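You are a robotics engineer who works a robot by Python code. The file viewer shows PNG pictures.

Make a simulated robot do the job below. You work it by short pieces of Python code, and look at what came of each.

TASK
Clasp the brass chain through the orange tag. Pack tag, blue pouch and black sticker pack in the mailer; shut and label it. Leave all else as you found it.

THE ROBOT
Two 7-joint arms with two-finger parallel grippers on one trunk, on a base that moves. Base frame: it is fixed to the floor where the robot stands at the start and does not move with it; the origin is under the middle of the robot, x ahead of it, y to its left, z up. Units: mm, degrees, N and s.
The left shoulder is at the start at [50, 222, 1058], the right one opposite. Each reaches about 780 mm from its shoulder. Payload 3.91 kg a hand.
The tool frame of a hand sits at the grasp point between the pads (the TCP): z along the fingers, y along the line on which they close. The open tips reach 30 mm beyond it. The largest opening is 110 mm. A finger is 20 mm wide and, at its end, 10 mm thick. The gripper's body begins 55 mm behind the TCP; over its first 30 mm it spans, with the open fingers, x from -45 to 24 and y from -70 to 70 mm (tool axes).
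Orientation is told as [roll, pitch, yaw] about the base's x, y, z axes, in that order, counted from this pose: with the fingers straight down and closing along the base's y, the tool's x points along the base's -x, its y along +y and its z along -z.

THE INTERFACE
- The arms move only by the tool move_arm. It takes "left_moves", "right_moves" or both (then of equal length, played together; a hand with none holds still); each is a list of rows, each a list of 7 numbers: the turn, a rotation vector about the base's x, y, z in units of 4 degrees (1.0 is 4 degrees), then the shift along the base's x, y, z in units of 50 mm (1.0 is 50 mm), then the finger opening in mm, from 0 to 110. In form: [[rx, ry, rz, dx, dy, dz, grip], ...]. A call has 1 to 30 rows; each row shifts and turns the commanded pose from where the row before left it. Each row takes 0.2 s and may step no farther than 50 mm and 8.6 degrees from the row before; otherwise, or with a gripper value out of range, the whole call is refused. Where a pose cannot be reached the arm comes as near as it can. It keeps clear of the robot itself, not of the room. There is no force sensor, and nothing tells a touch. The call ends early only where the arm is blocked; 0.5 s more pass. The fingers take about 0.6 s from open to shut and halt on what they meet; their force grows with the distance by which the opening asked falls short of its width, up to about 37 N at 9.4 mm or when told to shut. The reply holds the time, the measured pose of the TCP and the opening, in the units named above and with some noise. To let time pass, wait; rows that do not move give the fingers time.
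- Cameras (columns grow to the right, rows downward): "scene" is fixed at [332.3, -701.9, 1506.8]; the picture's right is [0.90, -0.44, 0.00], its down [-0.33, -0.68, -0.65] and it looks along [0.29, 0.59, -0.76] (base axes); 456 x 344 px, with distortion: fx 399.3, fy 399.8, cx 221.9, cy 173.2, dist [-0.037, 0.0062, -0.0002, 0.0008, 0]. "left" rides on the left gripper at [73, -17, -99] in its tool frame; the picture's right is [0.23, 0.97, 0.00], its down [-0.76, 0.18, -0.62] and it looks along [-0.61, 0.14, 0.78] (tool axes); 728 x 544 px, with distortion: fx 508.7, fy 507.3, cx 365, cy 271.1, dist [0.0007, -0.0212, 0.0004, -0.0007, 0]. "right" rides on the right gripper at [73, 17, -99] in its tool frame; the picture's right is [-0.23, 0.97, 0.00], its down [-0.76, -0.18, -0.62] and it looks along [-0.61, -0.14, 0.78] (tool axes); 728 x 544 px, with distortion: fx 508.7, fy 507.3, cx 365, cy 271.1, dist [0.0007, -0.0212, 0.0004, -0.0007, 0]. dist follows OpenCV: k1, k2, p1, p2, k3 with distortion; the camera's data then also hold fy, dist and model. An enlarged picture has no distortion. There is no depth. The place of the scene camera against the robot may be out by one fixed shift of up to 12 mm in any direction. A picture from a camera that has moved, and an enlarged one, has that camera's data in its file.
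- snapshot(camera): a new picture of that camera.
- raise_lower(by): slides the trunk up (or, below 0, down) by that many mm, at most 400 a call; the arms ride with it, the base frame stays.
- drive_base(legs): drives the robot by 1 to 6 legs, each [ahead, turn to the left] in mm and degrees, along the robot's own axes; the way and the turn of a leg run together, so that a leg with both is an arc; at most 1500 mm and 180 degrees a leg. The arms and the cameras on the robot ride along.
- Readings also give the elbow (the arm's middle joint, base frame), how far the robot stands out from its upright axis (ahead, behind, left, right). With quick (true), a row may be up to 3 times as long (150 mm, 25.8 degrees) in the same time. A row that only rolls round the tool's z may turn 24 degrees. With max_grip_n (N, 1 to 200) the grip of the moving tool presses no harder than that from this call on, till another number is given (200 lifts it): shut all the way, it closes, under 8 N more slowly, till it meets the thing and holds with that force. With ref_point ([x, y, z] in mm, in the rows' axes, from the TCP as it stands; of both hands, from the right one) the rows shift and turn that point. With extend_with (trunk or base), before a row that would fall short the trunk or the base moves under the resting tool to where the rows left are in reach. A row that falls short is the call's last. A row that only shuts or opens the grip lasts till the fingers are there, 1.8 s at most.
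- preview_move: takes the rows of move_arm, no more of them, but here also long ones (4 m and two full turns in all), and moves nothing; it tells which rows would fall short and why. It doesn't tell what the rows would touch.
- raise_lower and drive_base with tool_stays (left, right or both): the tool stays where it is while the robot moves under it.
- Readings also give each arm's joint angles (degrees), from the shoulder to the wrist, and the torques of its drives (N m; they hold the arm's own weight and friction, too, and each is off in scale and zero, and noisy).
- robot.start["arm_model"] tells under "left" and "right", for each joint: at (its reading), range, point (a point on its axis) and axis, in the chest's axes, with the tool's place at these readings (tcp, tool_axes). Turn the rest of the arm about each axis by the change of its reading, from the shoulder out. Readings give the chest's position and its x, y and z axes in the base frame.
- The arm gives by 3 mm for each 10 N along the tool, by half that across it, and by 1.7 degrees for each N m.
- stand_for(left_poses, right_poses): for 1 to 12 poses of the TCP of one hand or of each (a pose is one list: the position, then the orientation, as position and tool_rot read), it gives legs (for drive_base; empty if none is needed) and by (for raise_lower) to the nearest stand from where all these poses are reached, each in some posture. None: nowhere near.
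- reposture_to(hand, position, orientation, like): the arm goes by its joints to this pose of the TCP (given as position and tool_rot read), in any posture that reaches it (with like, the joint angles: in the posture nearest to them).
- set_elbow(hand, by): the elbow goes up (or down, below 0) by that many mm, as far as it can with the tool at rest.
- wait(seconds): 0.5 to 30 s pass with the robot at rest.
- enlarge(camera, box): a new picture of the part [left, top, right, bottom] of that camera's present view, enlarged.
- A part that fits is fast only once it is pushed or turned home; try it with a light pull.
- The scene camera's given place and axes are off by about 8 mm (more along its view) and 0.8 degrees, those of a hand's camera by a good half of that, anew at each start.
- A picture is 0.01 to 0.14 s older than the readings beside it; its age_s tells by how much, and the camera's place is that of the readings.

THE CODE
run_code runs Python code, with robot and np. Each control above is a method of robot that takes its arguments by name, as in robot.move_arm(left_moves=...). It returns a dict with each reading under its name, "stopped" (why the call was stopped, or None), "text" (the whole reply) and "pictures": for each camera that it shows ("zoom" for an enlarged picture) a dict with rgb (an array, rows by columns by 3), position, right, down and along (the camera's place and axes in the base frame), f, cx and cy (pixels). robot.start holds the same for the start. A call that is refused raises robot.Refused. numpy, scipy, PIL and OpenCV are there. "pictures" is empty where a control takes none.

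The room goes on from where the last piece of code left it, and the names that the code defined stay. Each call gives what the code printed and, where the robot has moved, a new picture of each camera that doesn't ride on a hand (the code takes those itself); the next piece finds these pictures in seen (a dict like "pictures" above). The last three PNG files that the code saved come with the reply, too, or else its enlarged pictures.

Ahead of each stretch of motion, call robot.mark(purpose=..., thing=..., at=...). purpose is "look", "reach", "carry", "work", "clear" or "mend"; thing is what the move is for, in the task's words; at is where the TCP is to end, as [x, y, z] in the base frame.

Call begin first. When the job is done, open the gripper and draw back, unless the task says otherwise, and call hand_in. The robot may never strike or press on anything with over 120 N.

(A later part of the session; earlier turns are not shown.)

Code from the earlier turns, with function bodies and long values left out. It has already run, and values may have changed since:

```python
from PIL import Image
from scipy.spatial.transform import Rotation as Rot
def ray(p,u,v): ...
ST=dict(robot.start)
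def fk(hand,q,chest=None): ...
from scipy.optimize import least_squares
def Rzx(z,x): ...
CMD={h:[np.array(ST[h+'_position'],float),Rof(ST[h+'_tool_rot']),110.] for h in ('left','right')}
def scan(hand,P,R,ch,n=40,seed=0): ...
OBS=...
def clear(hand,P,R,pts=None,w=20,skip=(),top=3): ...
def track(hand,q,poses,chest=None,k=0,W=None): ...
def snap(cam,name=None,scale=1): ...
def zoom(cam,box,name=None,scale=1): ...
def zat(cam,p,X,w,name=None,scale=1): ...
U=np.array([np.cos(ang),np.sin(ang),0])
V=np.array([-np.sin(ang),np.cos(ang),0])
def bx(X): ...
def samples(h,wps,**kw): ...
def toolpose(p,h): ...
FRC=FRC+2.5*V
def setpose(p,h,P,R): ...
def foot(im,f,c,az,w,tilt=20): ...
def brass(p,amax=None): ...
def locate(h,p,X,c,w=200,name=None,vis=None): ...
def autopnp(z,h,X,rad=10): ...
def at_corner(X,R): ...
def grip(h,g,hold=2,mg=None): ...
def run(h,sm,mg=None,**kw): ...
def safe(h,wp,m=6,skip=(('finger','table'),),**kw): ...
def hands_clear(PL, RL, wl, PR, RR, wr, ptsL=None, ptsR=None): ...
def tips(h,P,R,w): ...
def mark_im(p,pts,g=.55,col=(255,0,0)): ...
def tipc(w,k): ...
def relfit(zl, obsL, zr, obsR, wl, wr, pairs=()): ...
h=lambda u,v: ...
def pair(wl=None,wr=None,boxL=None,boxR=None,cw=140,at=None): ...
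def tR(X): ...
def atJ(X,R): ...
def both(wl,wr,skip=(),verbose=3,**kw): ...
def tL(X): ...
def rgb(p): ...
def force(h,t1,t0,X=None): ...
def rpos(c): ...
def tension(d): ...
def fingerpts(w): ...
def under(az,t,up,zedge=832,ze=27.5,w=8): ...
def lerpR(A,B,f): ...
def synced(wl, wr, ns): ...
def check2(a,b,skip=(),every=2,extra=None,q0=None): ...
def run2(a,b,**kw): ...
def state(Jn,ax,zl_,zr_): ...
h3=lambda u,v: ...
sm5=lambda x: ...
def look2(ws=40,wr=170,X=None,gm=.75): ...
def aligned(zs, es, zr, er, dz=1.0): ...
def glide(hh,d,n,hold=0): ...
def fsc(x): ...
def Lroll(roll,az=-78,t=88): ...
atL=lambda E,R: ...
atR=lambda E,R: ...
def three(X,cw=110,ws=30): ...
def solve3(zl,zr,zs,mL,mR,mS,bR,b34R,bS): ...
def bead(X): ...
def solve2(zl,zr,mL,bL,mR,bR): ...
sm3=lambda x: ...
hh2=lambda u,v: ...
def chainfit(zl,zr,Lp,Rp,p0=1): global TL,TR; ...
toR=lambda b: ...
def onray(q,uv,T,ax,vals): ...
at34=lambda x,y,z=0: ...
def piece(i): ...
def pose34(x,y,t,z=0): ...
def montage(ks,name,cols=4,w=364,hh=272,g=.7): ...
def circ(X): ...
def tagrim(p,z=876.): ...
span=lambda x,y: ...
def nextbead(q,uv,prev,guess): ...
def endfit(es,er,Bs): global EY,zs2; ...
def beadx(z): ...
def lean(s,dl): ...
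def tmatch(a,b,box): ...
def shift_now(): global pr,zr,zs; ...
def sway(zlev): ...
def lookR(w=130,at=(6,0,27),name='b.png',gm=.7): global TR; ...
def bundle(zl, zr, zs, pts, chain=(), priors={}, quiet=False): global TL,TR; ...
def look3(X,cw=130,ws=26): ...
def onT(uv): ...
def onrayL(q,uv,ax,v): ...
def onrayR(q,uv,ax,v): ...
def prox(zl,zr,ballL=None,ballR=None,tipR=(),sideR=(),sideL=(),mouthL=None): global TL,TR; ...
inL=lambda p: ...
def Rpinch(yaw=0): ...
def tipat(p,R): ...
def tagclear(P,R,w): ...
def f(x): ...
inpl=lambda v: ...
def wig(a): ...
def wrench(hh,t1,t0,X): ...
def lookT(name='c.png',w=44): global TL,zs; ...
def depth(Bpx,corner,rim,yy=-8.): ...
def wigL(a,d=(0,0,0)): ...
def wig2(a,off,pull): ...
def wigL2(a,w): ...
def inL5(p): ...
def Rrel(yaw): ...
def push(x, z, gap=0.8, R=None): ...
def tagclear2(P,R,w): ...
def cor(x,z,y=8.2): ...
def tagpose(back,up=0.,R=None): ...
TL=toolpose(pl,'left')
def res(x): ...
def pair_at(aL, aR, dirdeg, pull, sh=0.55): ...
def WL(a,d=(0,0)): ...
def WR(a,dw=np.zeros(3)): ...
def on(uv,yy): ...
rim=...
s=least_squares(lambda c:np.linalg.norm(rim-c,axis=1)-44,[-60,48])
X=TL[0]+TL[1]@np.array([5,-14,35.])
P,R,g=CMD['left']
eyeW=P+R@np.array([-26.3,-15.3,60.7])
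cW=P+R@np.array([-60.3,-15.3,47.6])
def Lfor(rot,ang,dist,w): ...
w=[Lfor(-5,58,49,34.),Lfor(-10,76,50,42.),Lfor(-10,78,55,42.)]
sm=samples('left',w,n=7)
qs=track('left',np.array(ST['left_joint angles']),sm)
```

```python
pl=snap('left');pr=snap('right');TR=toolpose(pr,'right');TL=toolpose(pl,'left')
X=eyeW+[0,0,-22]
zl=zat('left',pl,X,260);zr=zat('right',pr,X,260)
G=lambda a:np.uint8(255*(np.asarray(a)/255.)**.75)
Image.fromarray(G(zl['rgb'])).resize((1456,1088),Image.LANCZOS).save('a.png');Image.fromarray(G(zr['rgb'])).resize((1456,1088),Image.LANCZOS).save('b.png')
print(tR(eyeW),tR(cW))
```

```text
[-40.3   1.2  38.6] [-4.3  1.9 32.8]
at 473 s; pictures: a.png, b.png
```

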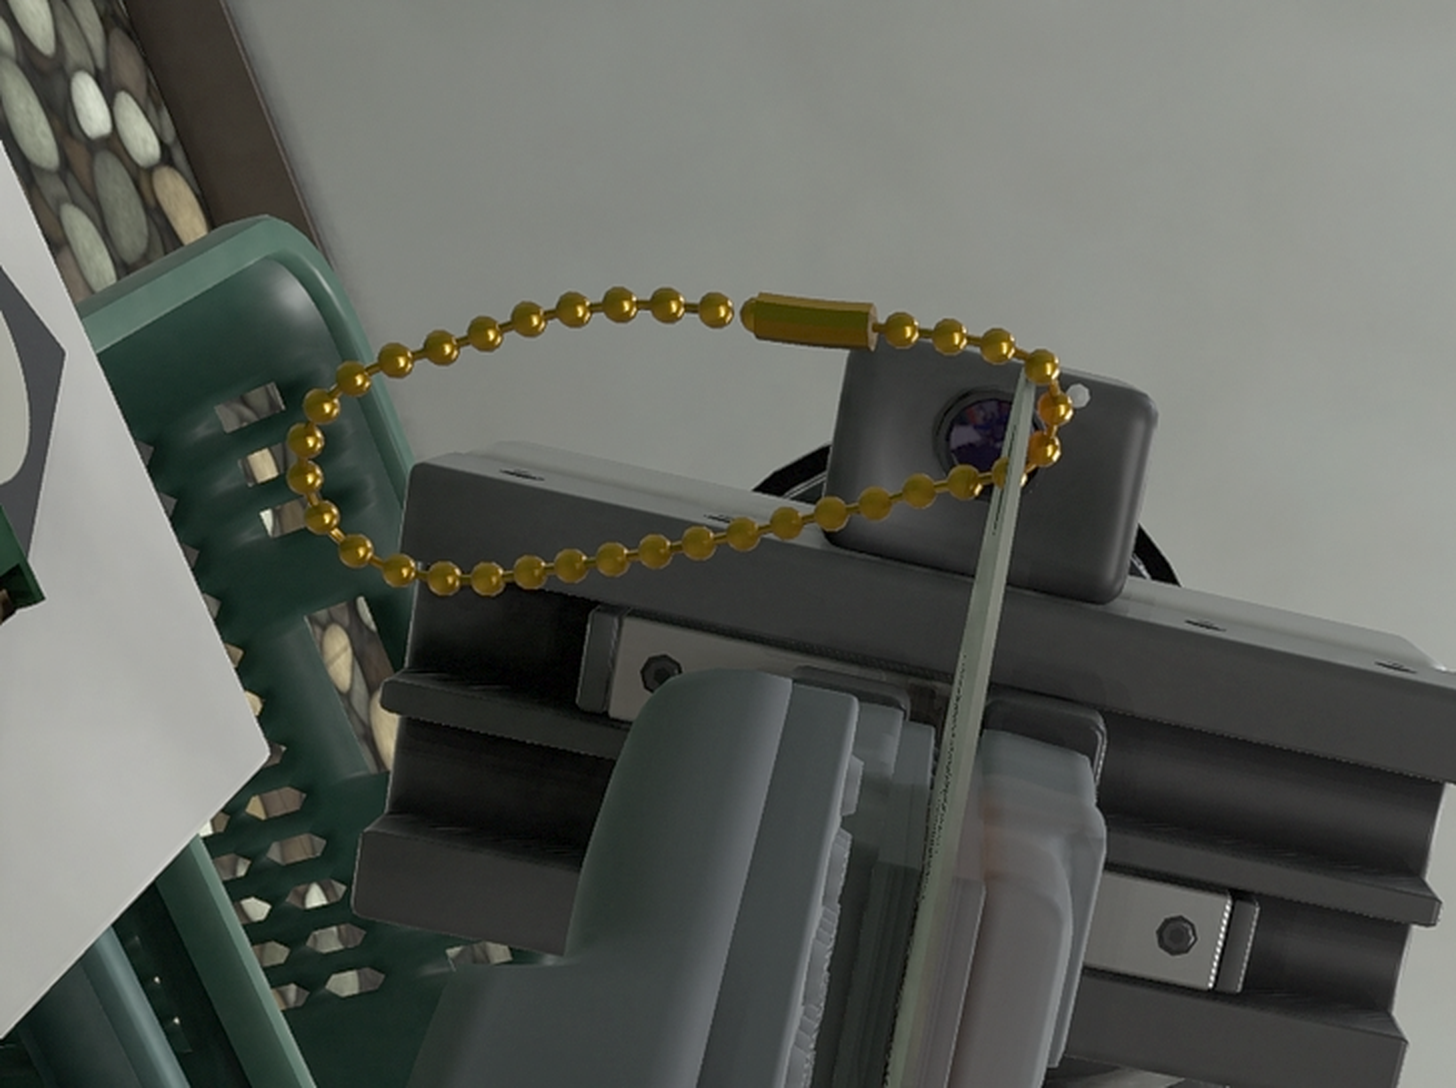

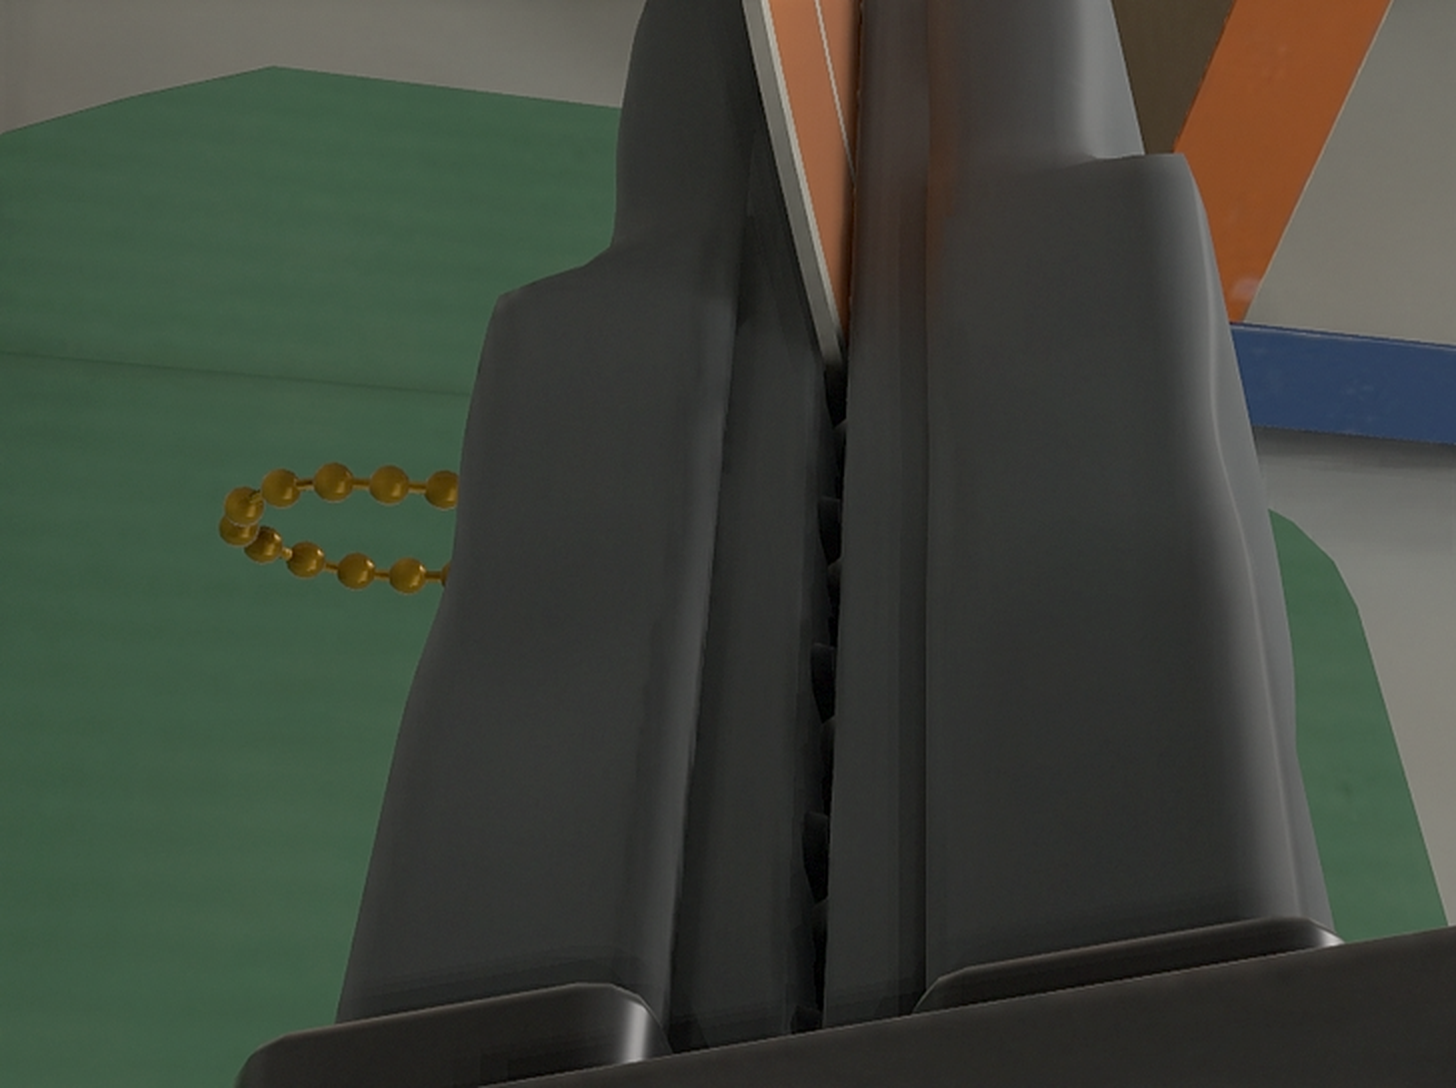

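```python
ps=snap('scene')
zA=zoom('scene',[150,35,365,250]);Image.fromarray(np.uint8(255*(zA['rgb']/255.)**.8)).resize((zA['rgb'].shape[1]*3,zA['rgb'].shape[0]*3),Image.LANCZOS).save('a.png');print(zA['rgb'].shape)
```

```text
(347, 456, 3)
at 473 s; pictures: a.png
```

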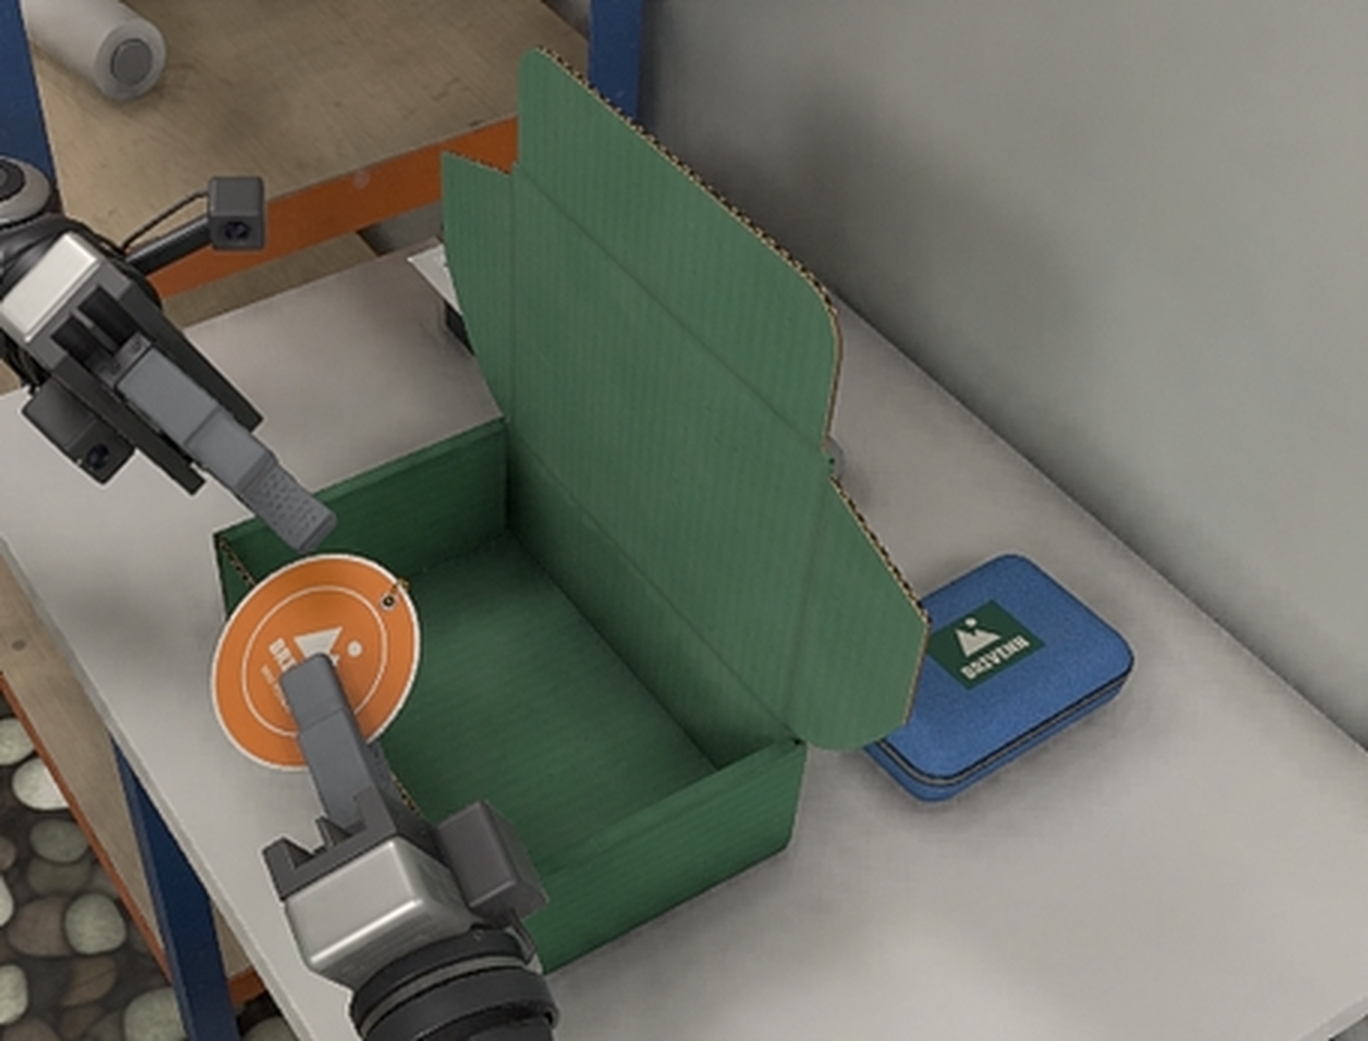

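```python
def onpl(q,uv,n,p0,hf=None):
    o,d=ray(q,*(hf or h3)(*uv));return o+d*((p0-o)@n)/(d@n)
Z=np.array([0,0,1.])
for nm,u in dict(FL=(215,536),BLout=(498,417),BLin=(508,428),BRout=(805,742),BRin=(790,739)).items(): print(nm,bx(onpl(zA,u,Z,FRC)))
for nm,u in dict(floorBL=(509,528),floorB=(712,765)).items(): print(nm,bx(onpl(zA,u,Z,np.array([0,0,803.]))))
print('BRbottom',bx(onpl(zA,(788,847),Z,np.array([0,0,800.]))))
for Uo in (157,160):
  print(Uo)
  for nm,u in dict(lcb=(512,420),lct=(514,175),rcb=(798,738),rct=(830,478),flapL=(519,80),flapTL=(537,50),flapTR=(815,283),flapR=(836,335),foldR=(826,447),foldL=(518,163),lwT=(443,152),lwB=(443,240),lw2=(470,335),rwT=(924,622),rwB=(906,724),rw2=(870,744),rw3=(835,750),rw4=(806,745)).items(): print('  ',nm,bx(onpl(zA,u,U,FRC+U*Uo)))
for nm,u in dict(a=(1015,554),b=(1132,655),c=(935,775),d=(876,742),e=(925,597),f=(990,560),g=(1120,632),h=(1115,678),i=(960,772),j=(905,768)).items(): print('pouch',nm,onpl(zA,u,Z,np.array([0,0,838.])).round())
```

```text
FL [ -0.2 246.1 875. ]
BLout [156.9 248.4 875. ]
BLin [156.9 238.7 875. ]
BRout [160.1   1.  875. ]
BRin [155.7   5.7 875. ]
floorBL [158.6 240.8 803. ]
floorB [157.   55.3 803. ]
BRbottom [160.4   0.  800. ]
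157
   lcb [157.  235.1 882.9]
   lct [ 157.   233.4 1025.2]
   rcb [157.    2.4 878.2]
   rct [ 157.     9.5 1023.3]
   flapL [ 157.   229.4 1073.8]
   flapTL [ 157.   215.7 1094.6]
   flapTR [ 157.    32.9 1097.3]
   flapR [ 157.    18.4 1084.3]
   foldR [ 157.    14.3 1035. ]
   foldL [ 157.   230.1 1033.2]
   lwT [ 157.   296.1 1001.3]
   lwB [157.  298.9 950.3]
   lw2 [157.  274.7 908.7]
   rwT [157.  -50.5 999.9]
   rwB [157.  -53.5 945. ]
   rw2 [157.  -37.9 916.4]
   rw3 [157.  -19.9 893.7]
   rw4 [157.   -3.  879.2]
160
   lcb [160.  240.  877.9]
   lct [ 160.   238.2 1021.3]
   rcb [160.    5.5 873.1]
   rct [ 160.    12.6 1019.4]
   flapL [ 160.   234.3 1070.3]
   flapTL [ 160.   220.4 1091.3]
   flapTR [ 160.    36.2 1094. ]
   flapR [ 160.    21.6 1080.9]
   foldR [ 160.    17.4 1031.2]
   foldL [ 160.   234.9 1029.4]
   lwT [160.  301.5 997.2]
   lwB [160.  304.3 945.8]
   lw2 [160.  279.9 903.9]
   rwT [160.  -47.9 995.8]
   rwB [160.  -50.9 940.4]
   rw2 [160.  -35.2 911.7]
   rw3 [160.  -17.1 888.7]
   rw4 [160.    0.  874.1]
pouch a [ 841. -213.  838.]
pouch b [ 851. -292.  838.]
pouch c [ 727. -312.  838.]
pouch d [ 714. -284.  838.]
pouch e [ 784. -218.  838.]
pouch f [ 827. -211.  838.]
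pouch g [ 855. -277.  838.]
pouch h [ 835. -300.  838.]
pouch i [ 738. -315.  838.]
pouch j [ 717. -302.  838.]
at 473 s; pictures: none, as the robot has not moved
```

```python
B=lambda u,v,z:np.array([*(FRC+U*u+V*v)[:2],z])
CH2=(np.array(ST['chest position'])+130*np.array([np.cos(np.radians(4.3)),np.sin(np.radians(4.3)),0]),np.array(ST['chest axes']).T)
def wingpose(hh,al,tau=40,cam=1,r=40,z=971,back=0,Uc=160):
    s=1 if hh=='left' else -1;C=B(Uc,238 if s>0 else 10,z);a,t=np.radians([al,tau])
    e=s*V*np.cos(a)-U*np.sin(a);zt=-e*np.sin(t)-Z*np.cos(t);xt=cam*(-e*np.cos(t)+Z*np.sin(t))
    return C+e*r-zt*(30+back),Rzx(zt,xt)
OBS.pop('tag',None)
for hh in('left','right'):
  for tau in (30,45):
    for cam in (1,-1):
        P,R=wingpose(hh,0,tau,cam,back=50);o=scan(hh,P,R,CH2,n=24)
        print(hh,tau,cam,len(o))
        best=[]
        for q,pts in o:
            ps_=[wingpose(hh,0,tau,cam,back=b_) for b_ in(25,0)]+[wingpose(hh,a_,tau,cam) for a_ in range(10,131,10)]
            qs=track(hh,q,ps_,CH2);miss=max(np.linalg.norm(fk(hh,q_,CH2)[0]-p_[0])+50*np.linalg.norm(fk(hh,q_,CH2)[1]-p_[1]) for q_,p_ in zip(qs,ps_))
            cl=min(clear(hh,p_[0],p_[1],fk(hh,q_,CH2)[2],20,(('finger','wings'),('body','wings'),('cam','wings')),1)[0] for q_,p_ in zip([q]+qs,[(P,R)]+ps_))
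            best.append((miss<3,cl,q.round(),qs[-1].round(),round(miss)))
        best.sort(key=lambda b_:(not b_[0],-b_[1][0]))
        for b_ in best[:3]: print('    ',b_)
```

```text
left 30 1 16
     (np.True_, (-46, 'elbow', 'post'), array([ 41.,  36., -14., 106., -98., 114., -43.]), array([  82.,   22.,  -87.,  119., -118.,  115.,  133.]), 0)
     (np.True_, (-46, 'elbow', 'post'), array([ 41.,  36., -14., 106., -98., 114., -43.]), array([  82.,   22.,  -87.,  119., -118.,  115.,  133.]), 0)
     (np.True_, (-54, 'fore', 'post'), array([ 55.,  54., -40., 106., -83.,  93., -43.]), array([  82.,   22.,  -87.,  119., -118.,  115.,  133.]), 0)
left 30 -1 13
     (np.True_, (-42, 'elbow', 'post'), array([  42.,   37.,  -15.,  106.,   83., -113.,  -43.]), array([  82.,   22.,  -88.,  119.,   62., -115.,  133.]), 0)
     (np.True_, (-46, 'elbow', 'post'), array([  41.,   36.,  -14.,  106.,   82., -114.,  -43.]), array([  82.,   22.,  -87.,  119.,   62., -115.,  133.]), 0)
     (np.True_, (-46, 'elbow', 'post'), array([  41.,   36.,  -14.,  106.,   82., -114.,  -43.]), array([  82.,   22.,  -87.,  119.,   62., -115.,  133.]), 0)
left 45 1 18
     (np.False_, (-4, 'fore', 'rack'), array([ 115.,  -22.,  126.,  103.,   87.,  103., -159.]), array([ 131.,  -26.,  150.,  142.,  133.,   69., -104.]), 201)
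     (np.False_, (-4, 'fore', 'rack'), array([ 115.,  -22.,  126.,  103.,  -93., -103.,   21.]), array([131., -26., 150., 142., -47., -69.,  76.]), 201)
     (np.False_, (-4, 'fore', 'rack'), array([ 115.,  -22.,  126.,  103.,  -93., -103.,   21.]), array([131., -26., 150., 142., -47., -69.,  76.]), 201)
left 45 -1 14
     (np.False_, (-4, 'fore', 'rack'), array([115., -22., 126., 103.,  87., 103.,  21.]), array([131., -26., 150., 142., 133.,  69.,  76.]), 201)
     (np.False_, (-4, 'fore', 'rack'), array([115., -22., 126., 103.,  87., 103.,  21.]), array([131., -26., 150., 142., 133.,  69.,  76.]), 201)
     (np.False_, (-4, 'fore', 'rack'), array([115., -22., 126., 103.,  87., 103.,  21.]), array([131., -26., 150., 142., 133.,  69.,  76.]), 201)
right 30 1 14
     (np.True_, (-5, 'body', 'lid'), array([  45.,   32.,  -18.,  104., -100.,  114.,  -44.]), array([  81.,   18.,  -87.,  116., -120.,  115.,  130.]), 0)
     (np.True_, (-5, 'body', 'lid'), array([  45.,   32.,  -18.,  104., -100.,  114.,  -44.]), array([  81.,   18.,  -87.,  116., -120.,  115.,  130.]), 0)
     (np.True_, (-5, 'body', 'lid'), array([ 56.,  48., -41., 104., -85.,  95., -44.]), array([  82.,   18.,  -87.,  116., -119.,  115.,  131.]), 0)
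right 30 -1 7
     (np.True_, (-5, 'body', 'lid'), array([  45.,   32.,  -18.,  104.,   80., -114.,  -45.]), array([  81.,   18.,  -87.,  116.,   60., -115.,  130.]), 0)
     (np.True_, (-5, 'body', 'lid'), array([  45.,   32.,  -18.,  104.,   80., -114.,  -45.]), array([  81.,   18.,  -87.,  116.,   60., -115.,  130.]), 0)
     (np.True_, (-5, 'body', 'lid'), array([  45.,   33.,  -18.,  104.,   81., -113.,  -44.]), array([  82.,   18.,  -87.,  116.,   61., -115.,  130.]), 0)
right 45 1 18
     (np.False_, (5, 'finger', 'lid'), array([  35.,   27.,   -2.,  100.,   83., -114.,  127.]), array([   5.,  -23.,  -27.,  137.,  -49., -107.,  174.]), 109)
     (np.False_, (5, 'finger', 'lid'), array([  35.,   27.,   -2.,  100.,   83., -114.,  127.]), array([   5.,  -23.,  -27.,  137.,  -49., -107.,  174.]), 109)
     (np.False_, (5, 'finger', 'lid'), array([ 35.,  27.,  -2., 100., -97., 114., -53.]), array([  92.,   10., -103.,  117., -121.,  115.,  143.]), 8)
right 45 -1 12
     (np.False_, (0, 'body', 'lid'), array([  35.,   28.,   -3.,  100.,   84., -113.,  -53.]), array([  10.,  -23.,  -40.,  117.,  -62., -112.,   43.]), 8)
     (np.False_, (0, 'body', 'lid'), array([  35.,   29.,   -4.,  100.,   84., -113.,  -53.]), array([  10.,  -23.,  -40.,  117.,  -62., -112.,   43.]), 8)
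     (np.False_, (0, 'body', 'lid'), array([ 41.,  47., -24., 100., 100., -93., -54.]), array([  92.,   10., -104.,  117.,   60., -114.,  143.]), 66)
at 473 s; pictures: none, as the robot has not moved
```

```python
def Rw(hh,yaw=45,pitch=0):
    s=1 if hh=='left' else -1;y,p=np.radians([yaw,pitch])
    z=(U*np.cos(y)-s*V*np.sin(y))*np.cos(p)-Z*np.sin(p);x=np.cross(Z,z);return Rzx(z,x)
# left park path (present base)
RLp=Rw('left',45,10);PLp=B(80,325,990)-(CH2[0]-np.array(ST['chest position']))
print(PLp)
Pl,Rl,_=CMD['left']
wl=[(Pl-Rl[:,2]*60+[0,0,8],Rl,30.),(PLp,RLp,0.)]
sl=samples('left',wl,n=9);ql=track('left',np.array(ST['left_joint angles']),sl)
for x,q in zip(sl,ql): print(x[0].round(),q.round(),fk('left',q)[2][3].round(),clear('left',x[0],x[1],fk('left',q)[2],x[2],(),2))
qLp=ql[-1]
for d in(100,130):
    ch=(np.array(ST['chest position'])+d*np.array([np.cos(np.radians(4.3)),np.sin(np.radians(4.3)),0]),CH2[1])
    f=fk('left',qLp,ch);print('drive',d,f[0].round(),clear('left',f[0],f[1],f[2],0,(),3))
    # wing sweep
    tips=[B(165,335,975),B(180,290,975),B(140,285,975),B(110,255,975),B(112,215,975),B(135,190,975)]
    ps_=[(t-RLp[:,2]*30,RLp) for t in tips]
    for p_,q in zip(ps_,track('left',qLp,ps_,ch)): print('   ',q.round(),fk('left',q,ch)[2][3].round(),clear('left',p_[0],p_[1],fk('left',q,ch)[2],0,('wings','lid'),2))
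    Rv=Rzx(-Z,-U)
    for tl in(0,10,20):
        Rv=Rzx(-Z*np.cos(np.radians(tl))+U*np.sin(np.radians(tl)),-U)
        o=scan('right',np.array([785,-262,835.]),Rv,ch,n=16)
        print('  pouch tilt',tl,len(o))
        for q,pts in o[::max(1,len(o)//3)]: print('      ',q.round(),pts[3].round(),clear('right',np.array([785,-262,835.]),Rv,pts,110,('pouch','table'),2))
```

```text
[422.6  10.  990. ]
[ 469. -141. 1001.] [ 29.  54. -55. 114. 149. -29. 147.] [ 210.  238. 1029.] [(56, 'body', 'box'), (75, 'cam', 'wings')]
[ 460. -107. 1005.] [ 25.  60. -49. 115. 154. -34. 144.] [ 187.  254. 1043.] [(64, 'body', 'box'), (74, 'fore', 'post')]
[ 454.  -86. 1004.] [ 17.  65. -44. 119. 160. -29. 142.] [ 162.  265. 1057.] [(78, 'body', 'box'), (78, 'fore', 'post')]
[ 448.  -68. 1001.] [  8.  68. -37. 123. 164. -25. 141.] [ 138.  272. 1066.] [(83, 'fore', 'post'), (83, 'wrist', 'post')]
[442. -51. 999.] [ -6.  69. -25. 126. 164. -21. 144.] [ 111.  273. 1070.] [(85, 'cam', 'post'), (88, 'cam', 'rack')]
[437. -33. 996.] [-19.  69. -12. 129. 164. -16. 148.] [  86.  273. 1075.] [(68, 'cam', 'post'), (77, 'cam', 'rack')]
[431. -15. 994.] [-32.  68.  -1. 132. 164. -12. 151.] [  64.  271. 1082.] [(57, 'cam', 'post'), (73, 'cam', 'rack')]
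[425.   2. 991.] [-43.  67.   9. 135. 164.  -8. 155.] [  44.  269. 1091.] [(53, 'cam', 'post'), (76, 'cam', 'rack')]
[423.  10. 990.] [-47.  67.  13. 136. 164.  -6. 157.] [  36.  269. 1096.] [(54, 'cam', 'post'), (79, 'cam', 'rack')]
drive 100 [522.  18. 990.] [(21, 'cam', 'rack'), (24, 'cam', 'post'), (49, 'wrist', 'post')]
    [ -7.  72. -18. 117. 164. -12. 166.] [ 211.  287. 1086.] [(-30, 'fore', 'post'), (-20, 'wrist', 'post')]
    [ 14.  69. -40. 118. 159.  -3. 171.] [ 249.  282. 1075.] [(-9, 'fore', 'post'), (8, 'fore', 'rack')]
    [ -4.  70. -26. 125. 158.  -1. 168.] [ 216.  283. 1075.] [(18, 'fore', 'post'), (31, 'wrist', 'post')]
    [ -6.  69. -28. 132. 156.   6. 166.] [ 211.  280. 1068.] [(55, 'fore', 'post'), (64, 'body', 'box')]
    [ 11.  65. -46. 133. 160.  15. 161.] [ 245.  271. 1050.] [(46, 'body', 'box'), (65, 'fore', 'post')]
    [ 26.  60. -59. 129. 161.  19. 162.] [ 286.  262. 1044.] [(46, 'body', 'box'), (50, 'fore', 'post')]
  pouch tilt 0 8
       [  62.   -4.  -42.   30. -145.   86. -159.] [ 526. -383. 1062.] [(-23, 'fore', 'lid'), (-18, 'fore', 'wings')]
       [ 61. -22.  34.  30. -40. -85.   3.] [ 504. -316. 1065.] [(-38, 'fore', 'lid'), (-19, 'fore', 'wings')]
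       [  65.   -1.  -57.   30. -131.   83. -156.] [ 531. -392. 1071.] [(-19, 'fore', 'lid'), (-14, 'fore', 'wings')]
       [  81.   -1. -123.   30.  -64.   67. -153.] [ 549. -391. 1131.] [(-14, 'fore', 'lid'), (6, 'cam', 'lid')]
  pouch tilt 10 8
       [  50.   -2.  -30.   51. -163.   87. -157.] [ 495. -397. 1008.] [(-44, 'fore', 'wings'), (-27, 'fore', 'lid')]
       [ 47. -22.  14.  51. -26. -86.   2.] [ 468. -313. 1011.] [(-39, 'fore', 'lid'), (-38, 'fore', 'wings')]
       [ 54.   3. -45.  51.  32. -84.  29.] [ 509. -421. 1023.] [(-40, 'fore', 'wings'), (-22, 'fore', 'lid')]
       [  69.   11.  -84.   51. -114.   71. -139.] [ 540. -451. 1084.] [(-17, 'fore', 'wings'), (-11, 'cam', 'lid')]
  pouch tilt 20 9
       [ 38. -22.   8.  63. -23. -80.   2.] [ 437. -314.  980.] [(-44, 'fore', 'lid'), (-44, 'fore', 'wings')]
       [  44.    3.  -36.   63. -163.   82. -151.] [ 479. -425.  984.] [(-51, 'fore', 'wings'), (-33, 'fore', 'lid')]
       [  60.   15.  -71.   63. -135.   71. -134.] [ 520. -474. 1045.] [(-41, 'fore', 'wings'), (-26, 'cam', 'lid')]
drive 130 [552.  20. 990.] [(22, 'cam', 'rack'), (26, 'cam', 'post'), (29, 'fore', 'post')]
    [-24.  71.  -3. 122. 164. -12. 163.] [ 213.  287. 1089.] [(-30, 'fore', 'post'), (-20, 'wrist', 'post')]
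    [ -0.  70. -27. 123. 161.  -3. 166.] [ 251.  286. 1077.] [(-10, 'fore', 'post'), (8, 'fore', 'rack')]
    [-20.  69. -13. 130. 160.  -1. 163.] [ 216.  283. 1077.] [(18, 'fore', 'post'), (31, 'wrist', 'post')]
    [-21.  67. -16. 137. 158.   6. 160.] [ 209.  278. 1067.] [(56, 'fore', 'post'), (64, 'body', 'box')]
    [ -3.  64. -36. 138. 160.  15. 156.] [ 244.  271. 1045.] [(46, 'body', 'box'), (66, 'fore', 'post')]
    [ 14.  61. -51. 135. 161.  20. 157.] [ 288.  264. 1035.] [(46, 'body', 'box'), (49, 'fore', 'post')]
  pouch tilt 0 6
       [ 48. -22.  15.  49. -26. -96.   2.] [ 501. -311. 1015.] [(-38, 'fore', 'lid'), (-35, 'fore', 'wings')]
       [  54.    2.  -41.   49. -147.   94. -153.] [ 537. -410. 1022.] [(-39, 'fore', 'wings'), (-12, 'fore', 'lid')]
       [  83.    8. -115.   49.  -78.   66. -141.] [ 584. -435. 1140.] [(6, 'cam', 'lid'), (6, 'cam', 'wings')]
  pouch tilt 10 7
       [  43.    1.  -31.   64. -163.   93. -154.] [ 506. -410.  982.] [(-50, 'fore', 'wings'), (-24, 'fore', 'lid')]
       [ 39. -22.   8.  64. -23. -92.   2.] [ 470. -311.  983.] [(-40, 'fore', 'lid'), (-40, 'fore', 'wings')]
       [ 48.   7. -44.  64.  30. -89.  33.] [ 522. -439. 1000.] [(-48, 'fore', 'wings'), (-16, 'fore', 'lid')]
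       [  91.    9. -130.   64.  -78.   49. -128.] [ 588. -443. 1180.] [(-11, 'cam', 'lid'), (-11, 'cam', 'wings')]
  pouch tilt 20 9
       [ 31. -22.   4.  74. -22. -85.   1.] [ 440. -312.  959.] [(-45, 'fore', 'lid'), (-45, 'fore', 'wings')]
       [  40.    6.  -37.   74. -163.   86. -148.] [ 492. -439.  967.] [(-54, 'fore', 'wings'), (-29, 'fore', 'lid')]
       [  58.   19.  -73.   74. -136.   74. -128.] [ 543. -495. 1040.] [(-40, 'fore', 'wings'), (-26, 'cam', 'lid')]
at 473 s; pictures: none, as the robot has not moved
```

```python
ps=snap('scene');Image.fromarray(np.uint8(255*(ps['rgb']/255.)**.65)).resize((1368,1032),Image.LANCZOS).save('a.png')
pl=snap('left');Image.fromarray(np.uint8(255*(pl['rgb']/255.)**.65)).resize((1456,1088),Image.LANCZOS).save('b.png')
st=robot.start
Image.fromarray(np.uint8(255*(st['pictures']['scene']['rgb']/255.)**.65)).resize((1368,1032),Image.LANCZOS).save('c.png')
print(st['text'][:1500])
```

```text
t: 0.0
left_position: [400.2, -59.0, 1045.3]
left_tool_rot: [0.0, 0.1, 0.0]
left_width: 109.9
left_joint angles: [98.8, -1.7, -65.8, 77.3, 93.9, -115.2, 81.8]
left_joint torques: [13.74, 0.34, 6.17, -0.1, -0.14, -0.03, -0.13]
left_elbow: [343.7, 195.0, 1113.0]
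right_position: [326.3, -454.7, 952.8]
right_tool_rot: [0.0, 0.0, 0.0]
right_width: 109.9
right_joint angles: [14.0, 113.4, -15.3, 109.8, 111.5, -82.5, 12.3]
right_joint torques: [4.92, 10.41, 4.98, -2.26, 0.05, 0.03, 0.07]
right_elbow: [38.2, -497.4, 1173.1]
trunk travel left (down, up): [-300.0, 182.0]
robot x, y, heading: [-0.3, -2.2, 0.1]
stands out: [444.0, 293.0, 293.0, 562.0]
chest position: [-0.5, 0.1, 1058.7]
chest axes: [[1.0, 0.0, 0.0], [0.0, 1.0, 0.0], [0.0, 0.0, 1.0]]
at 473 s; pictures: a.png, b.png, c.png
```

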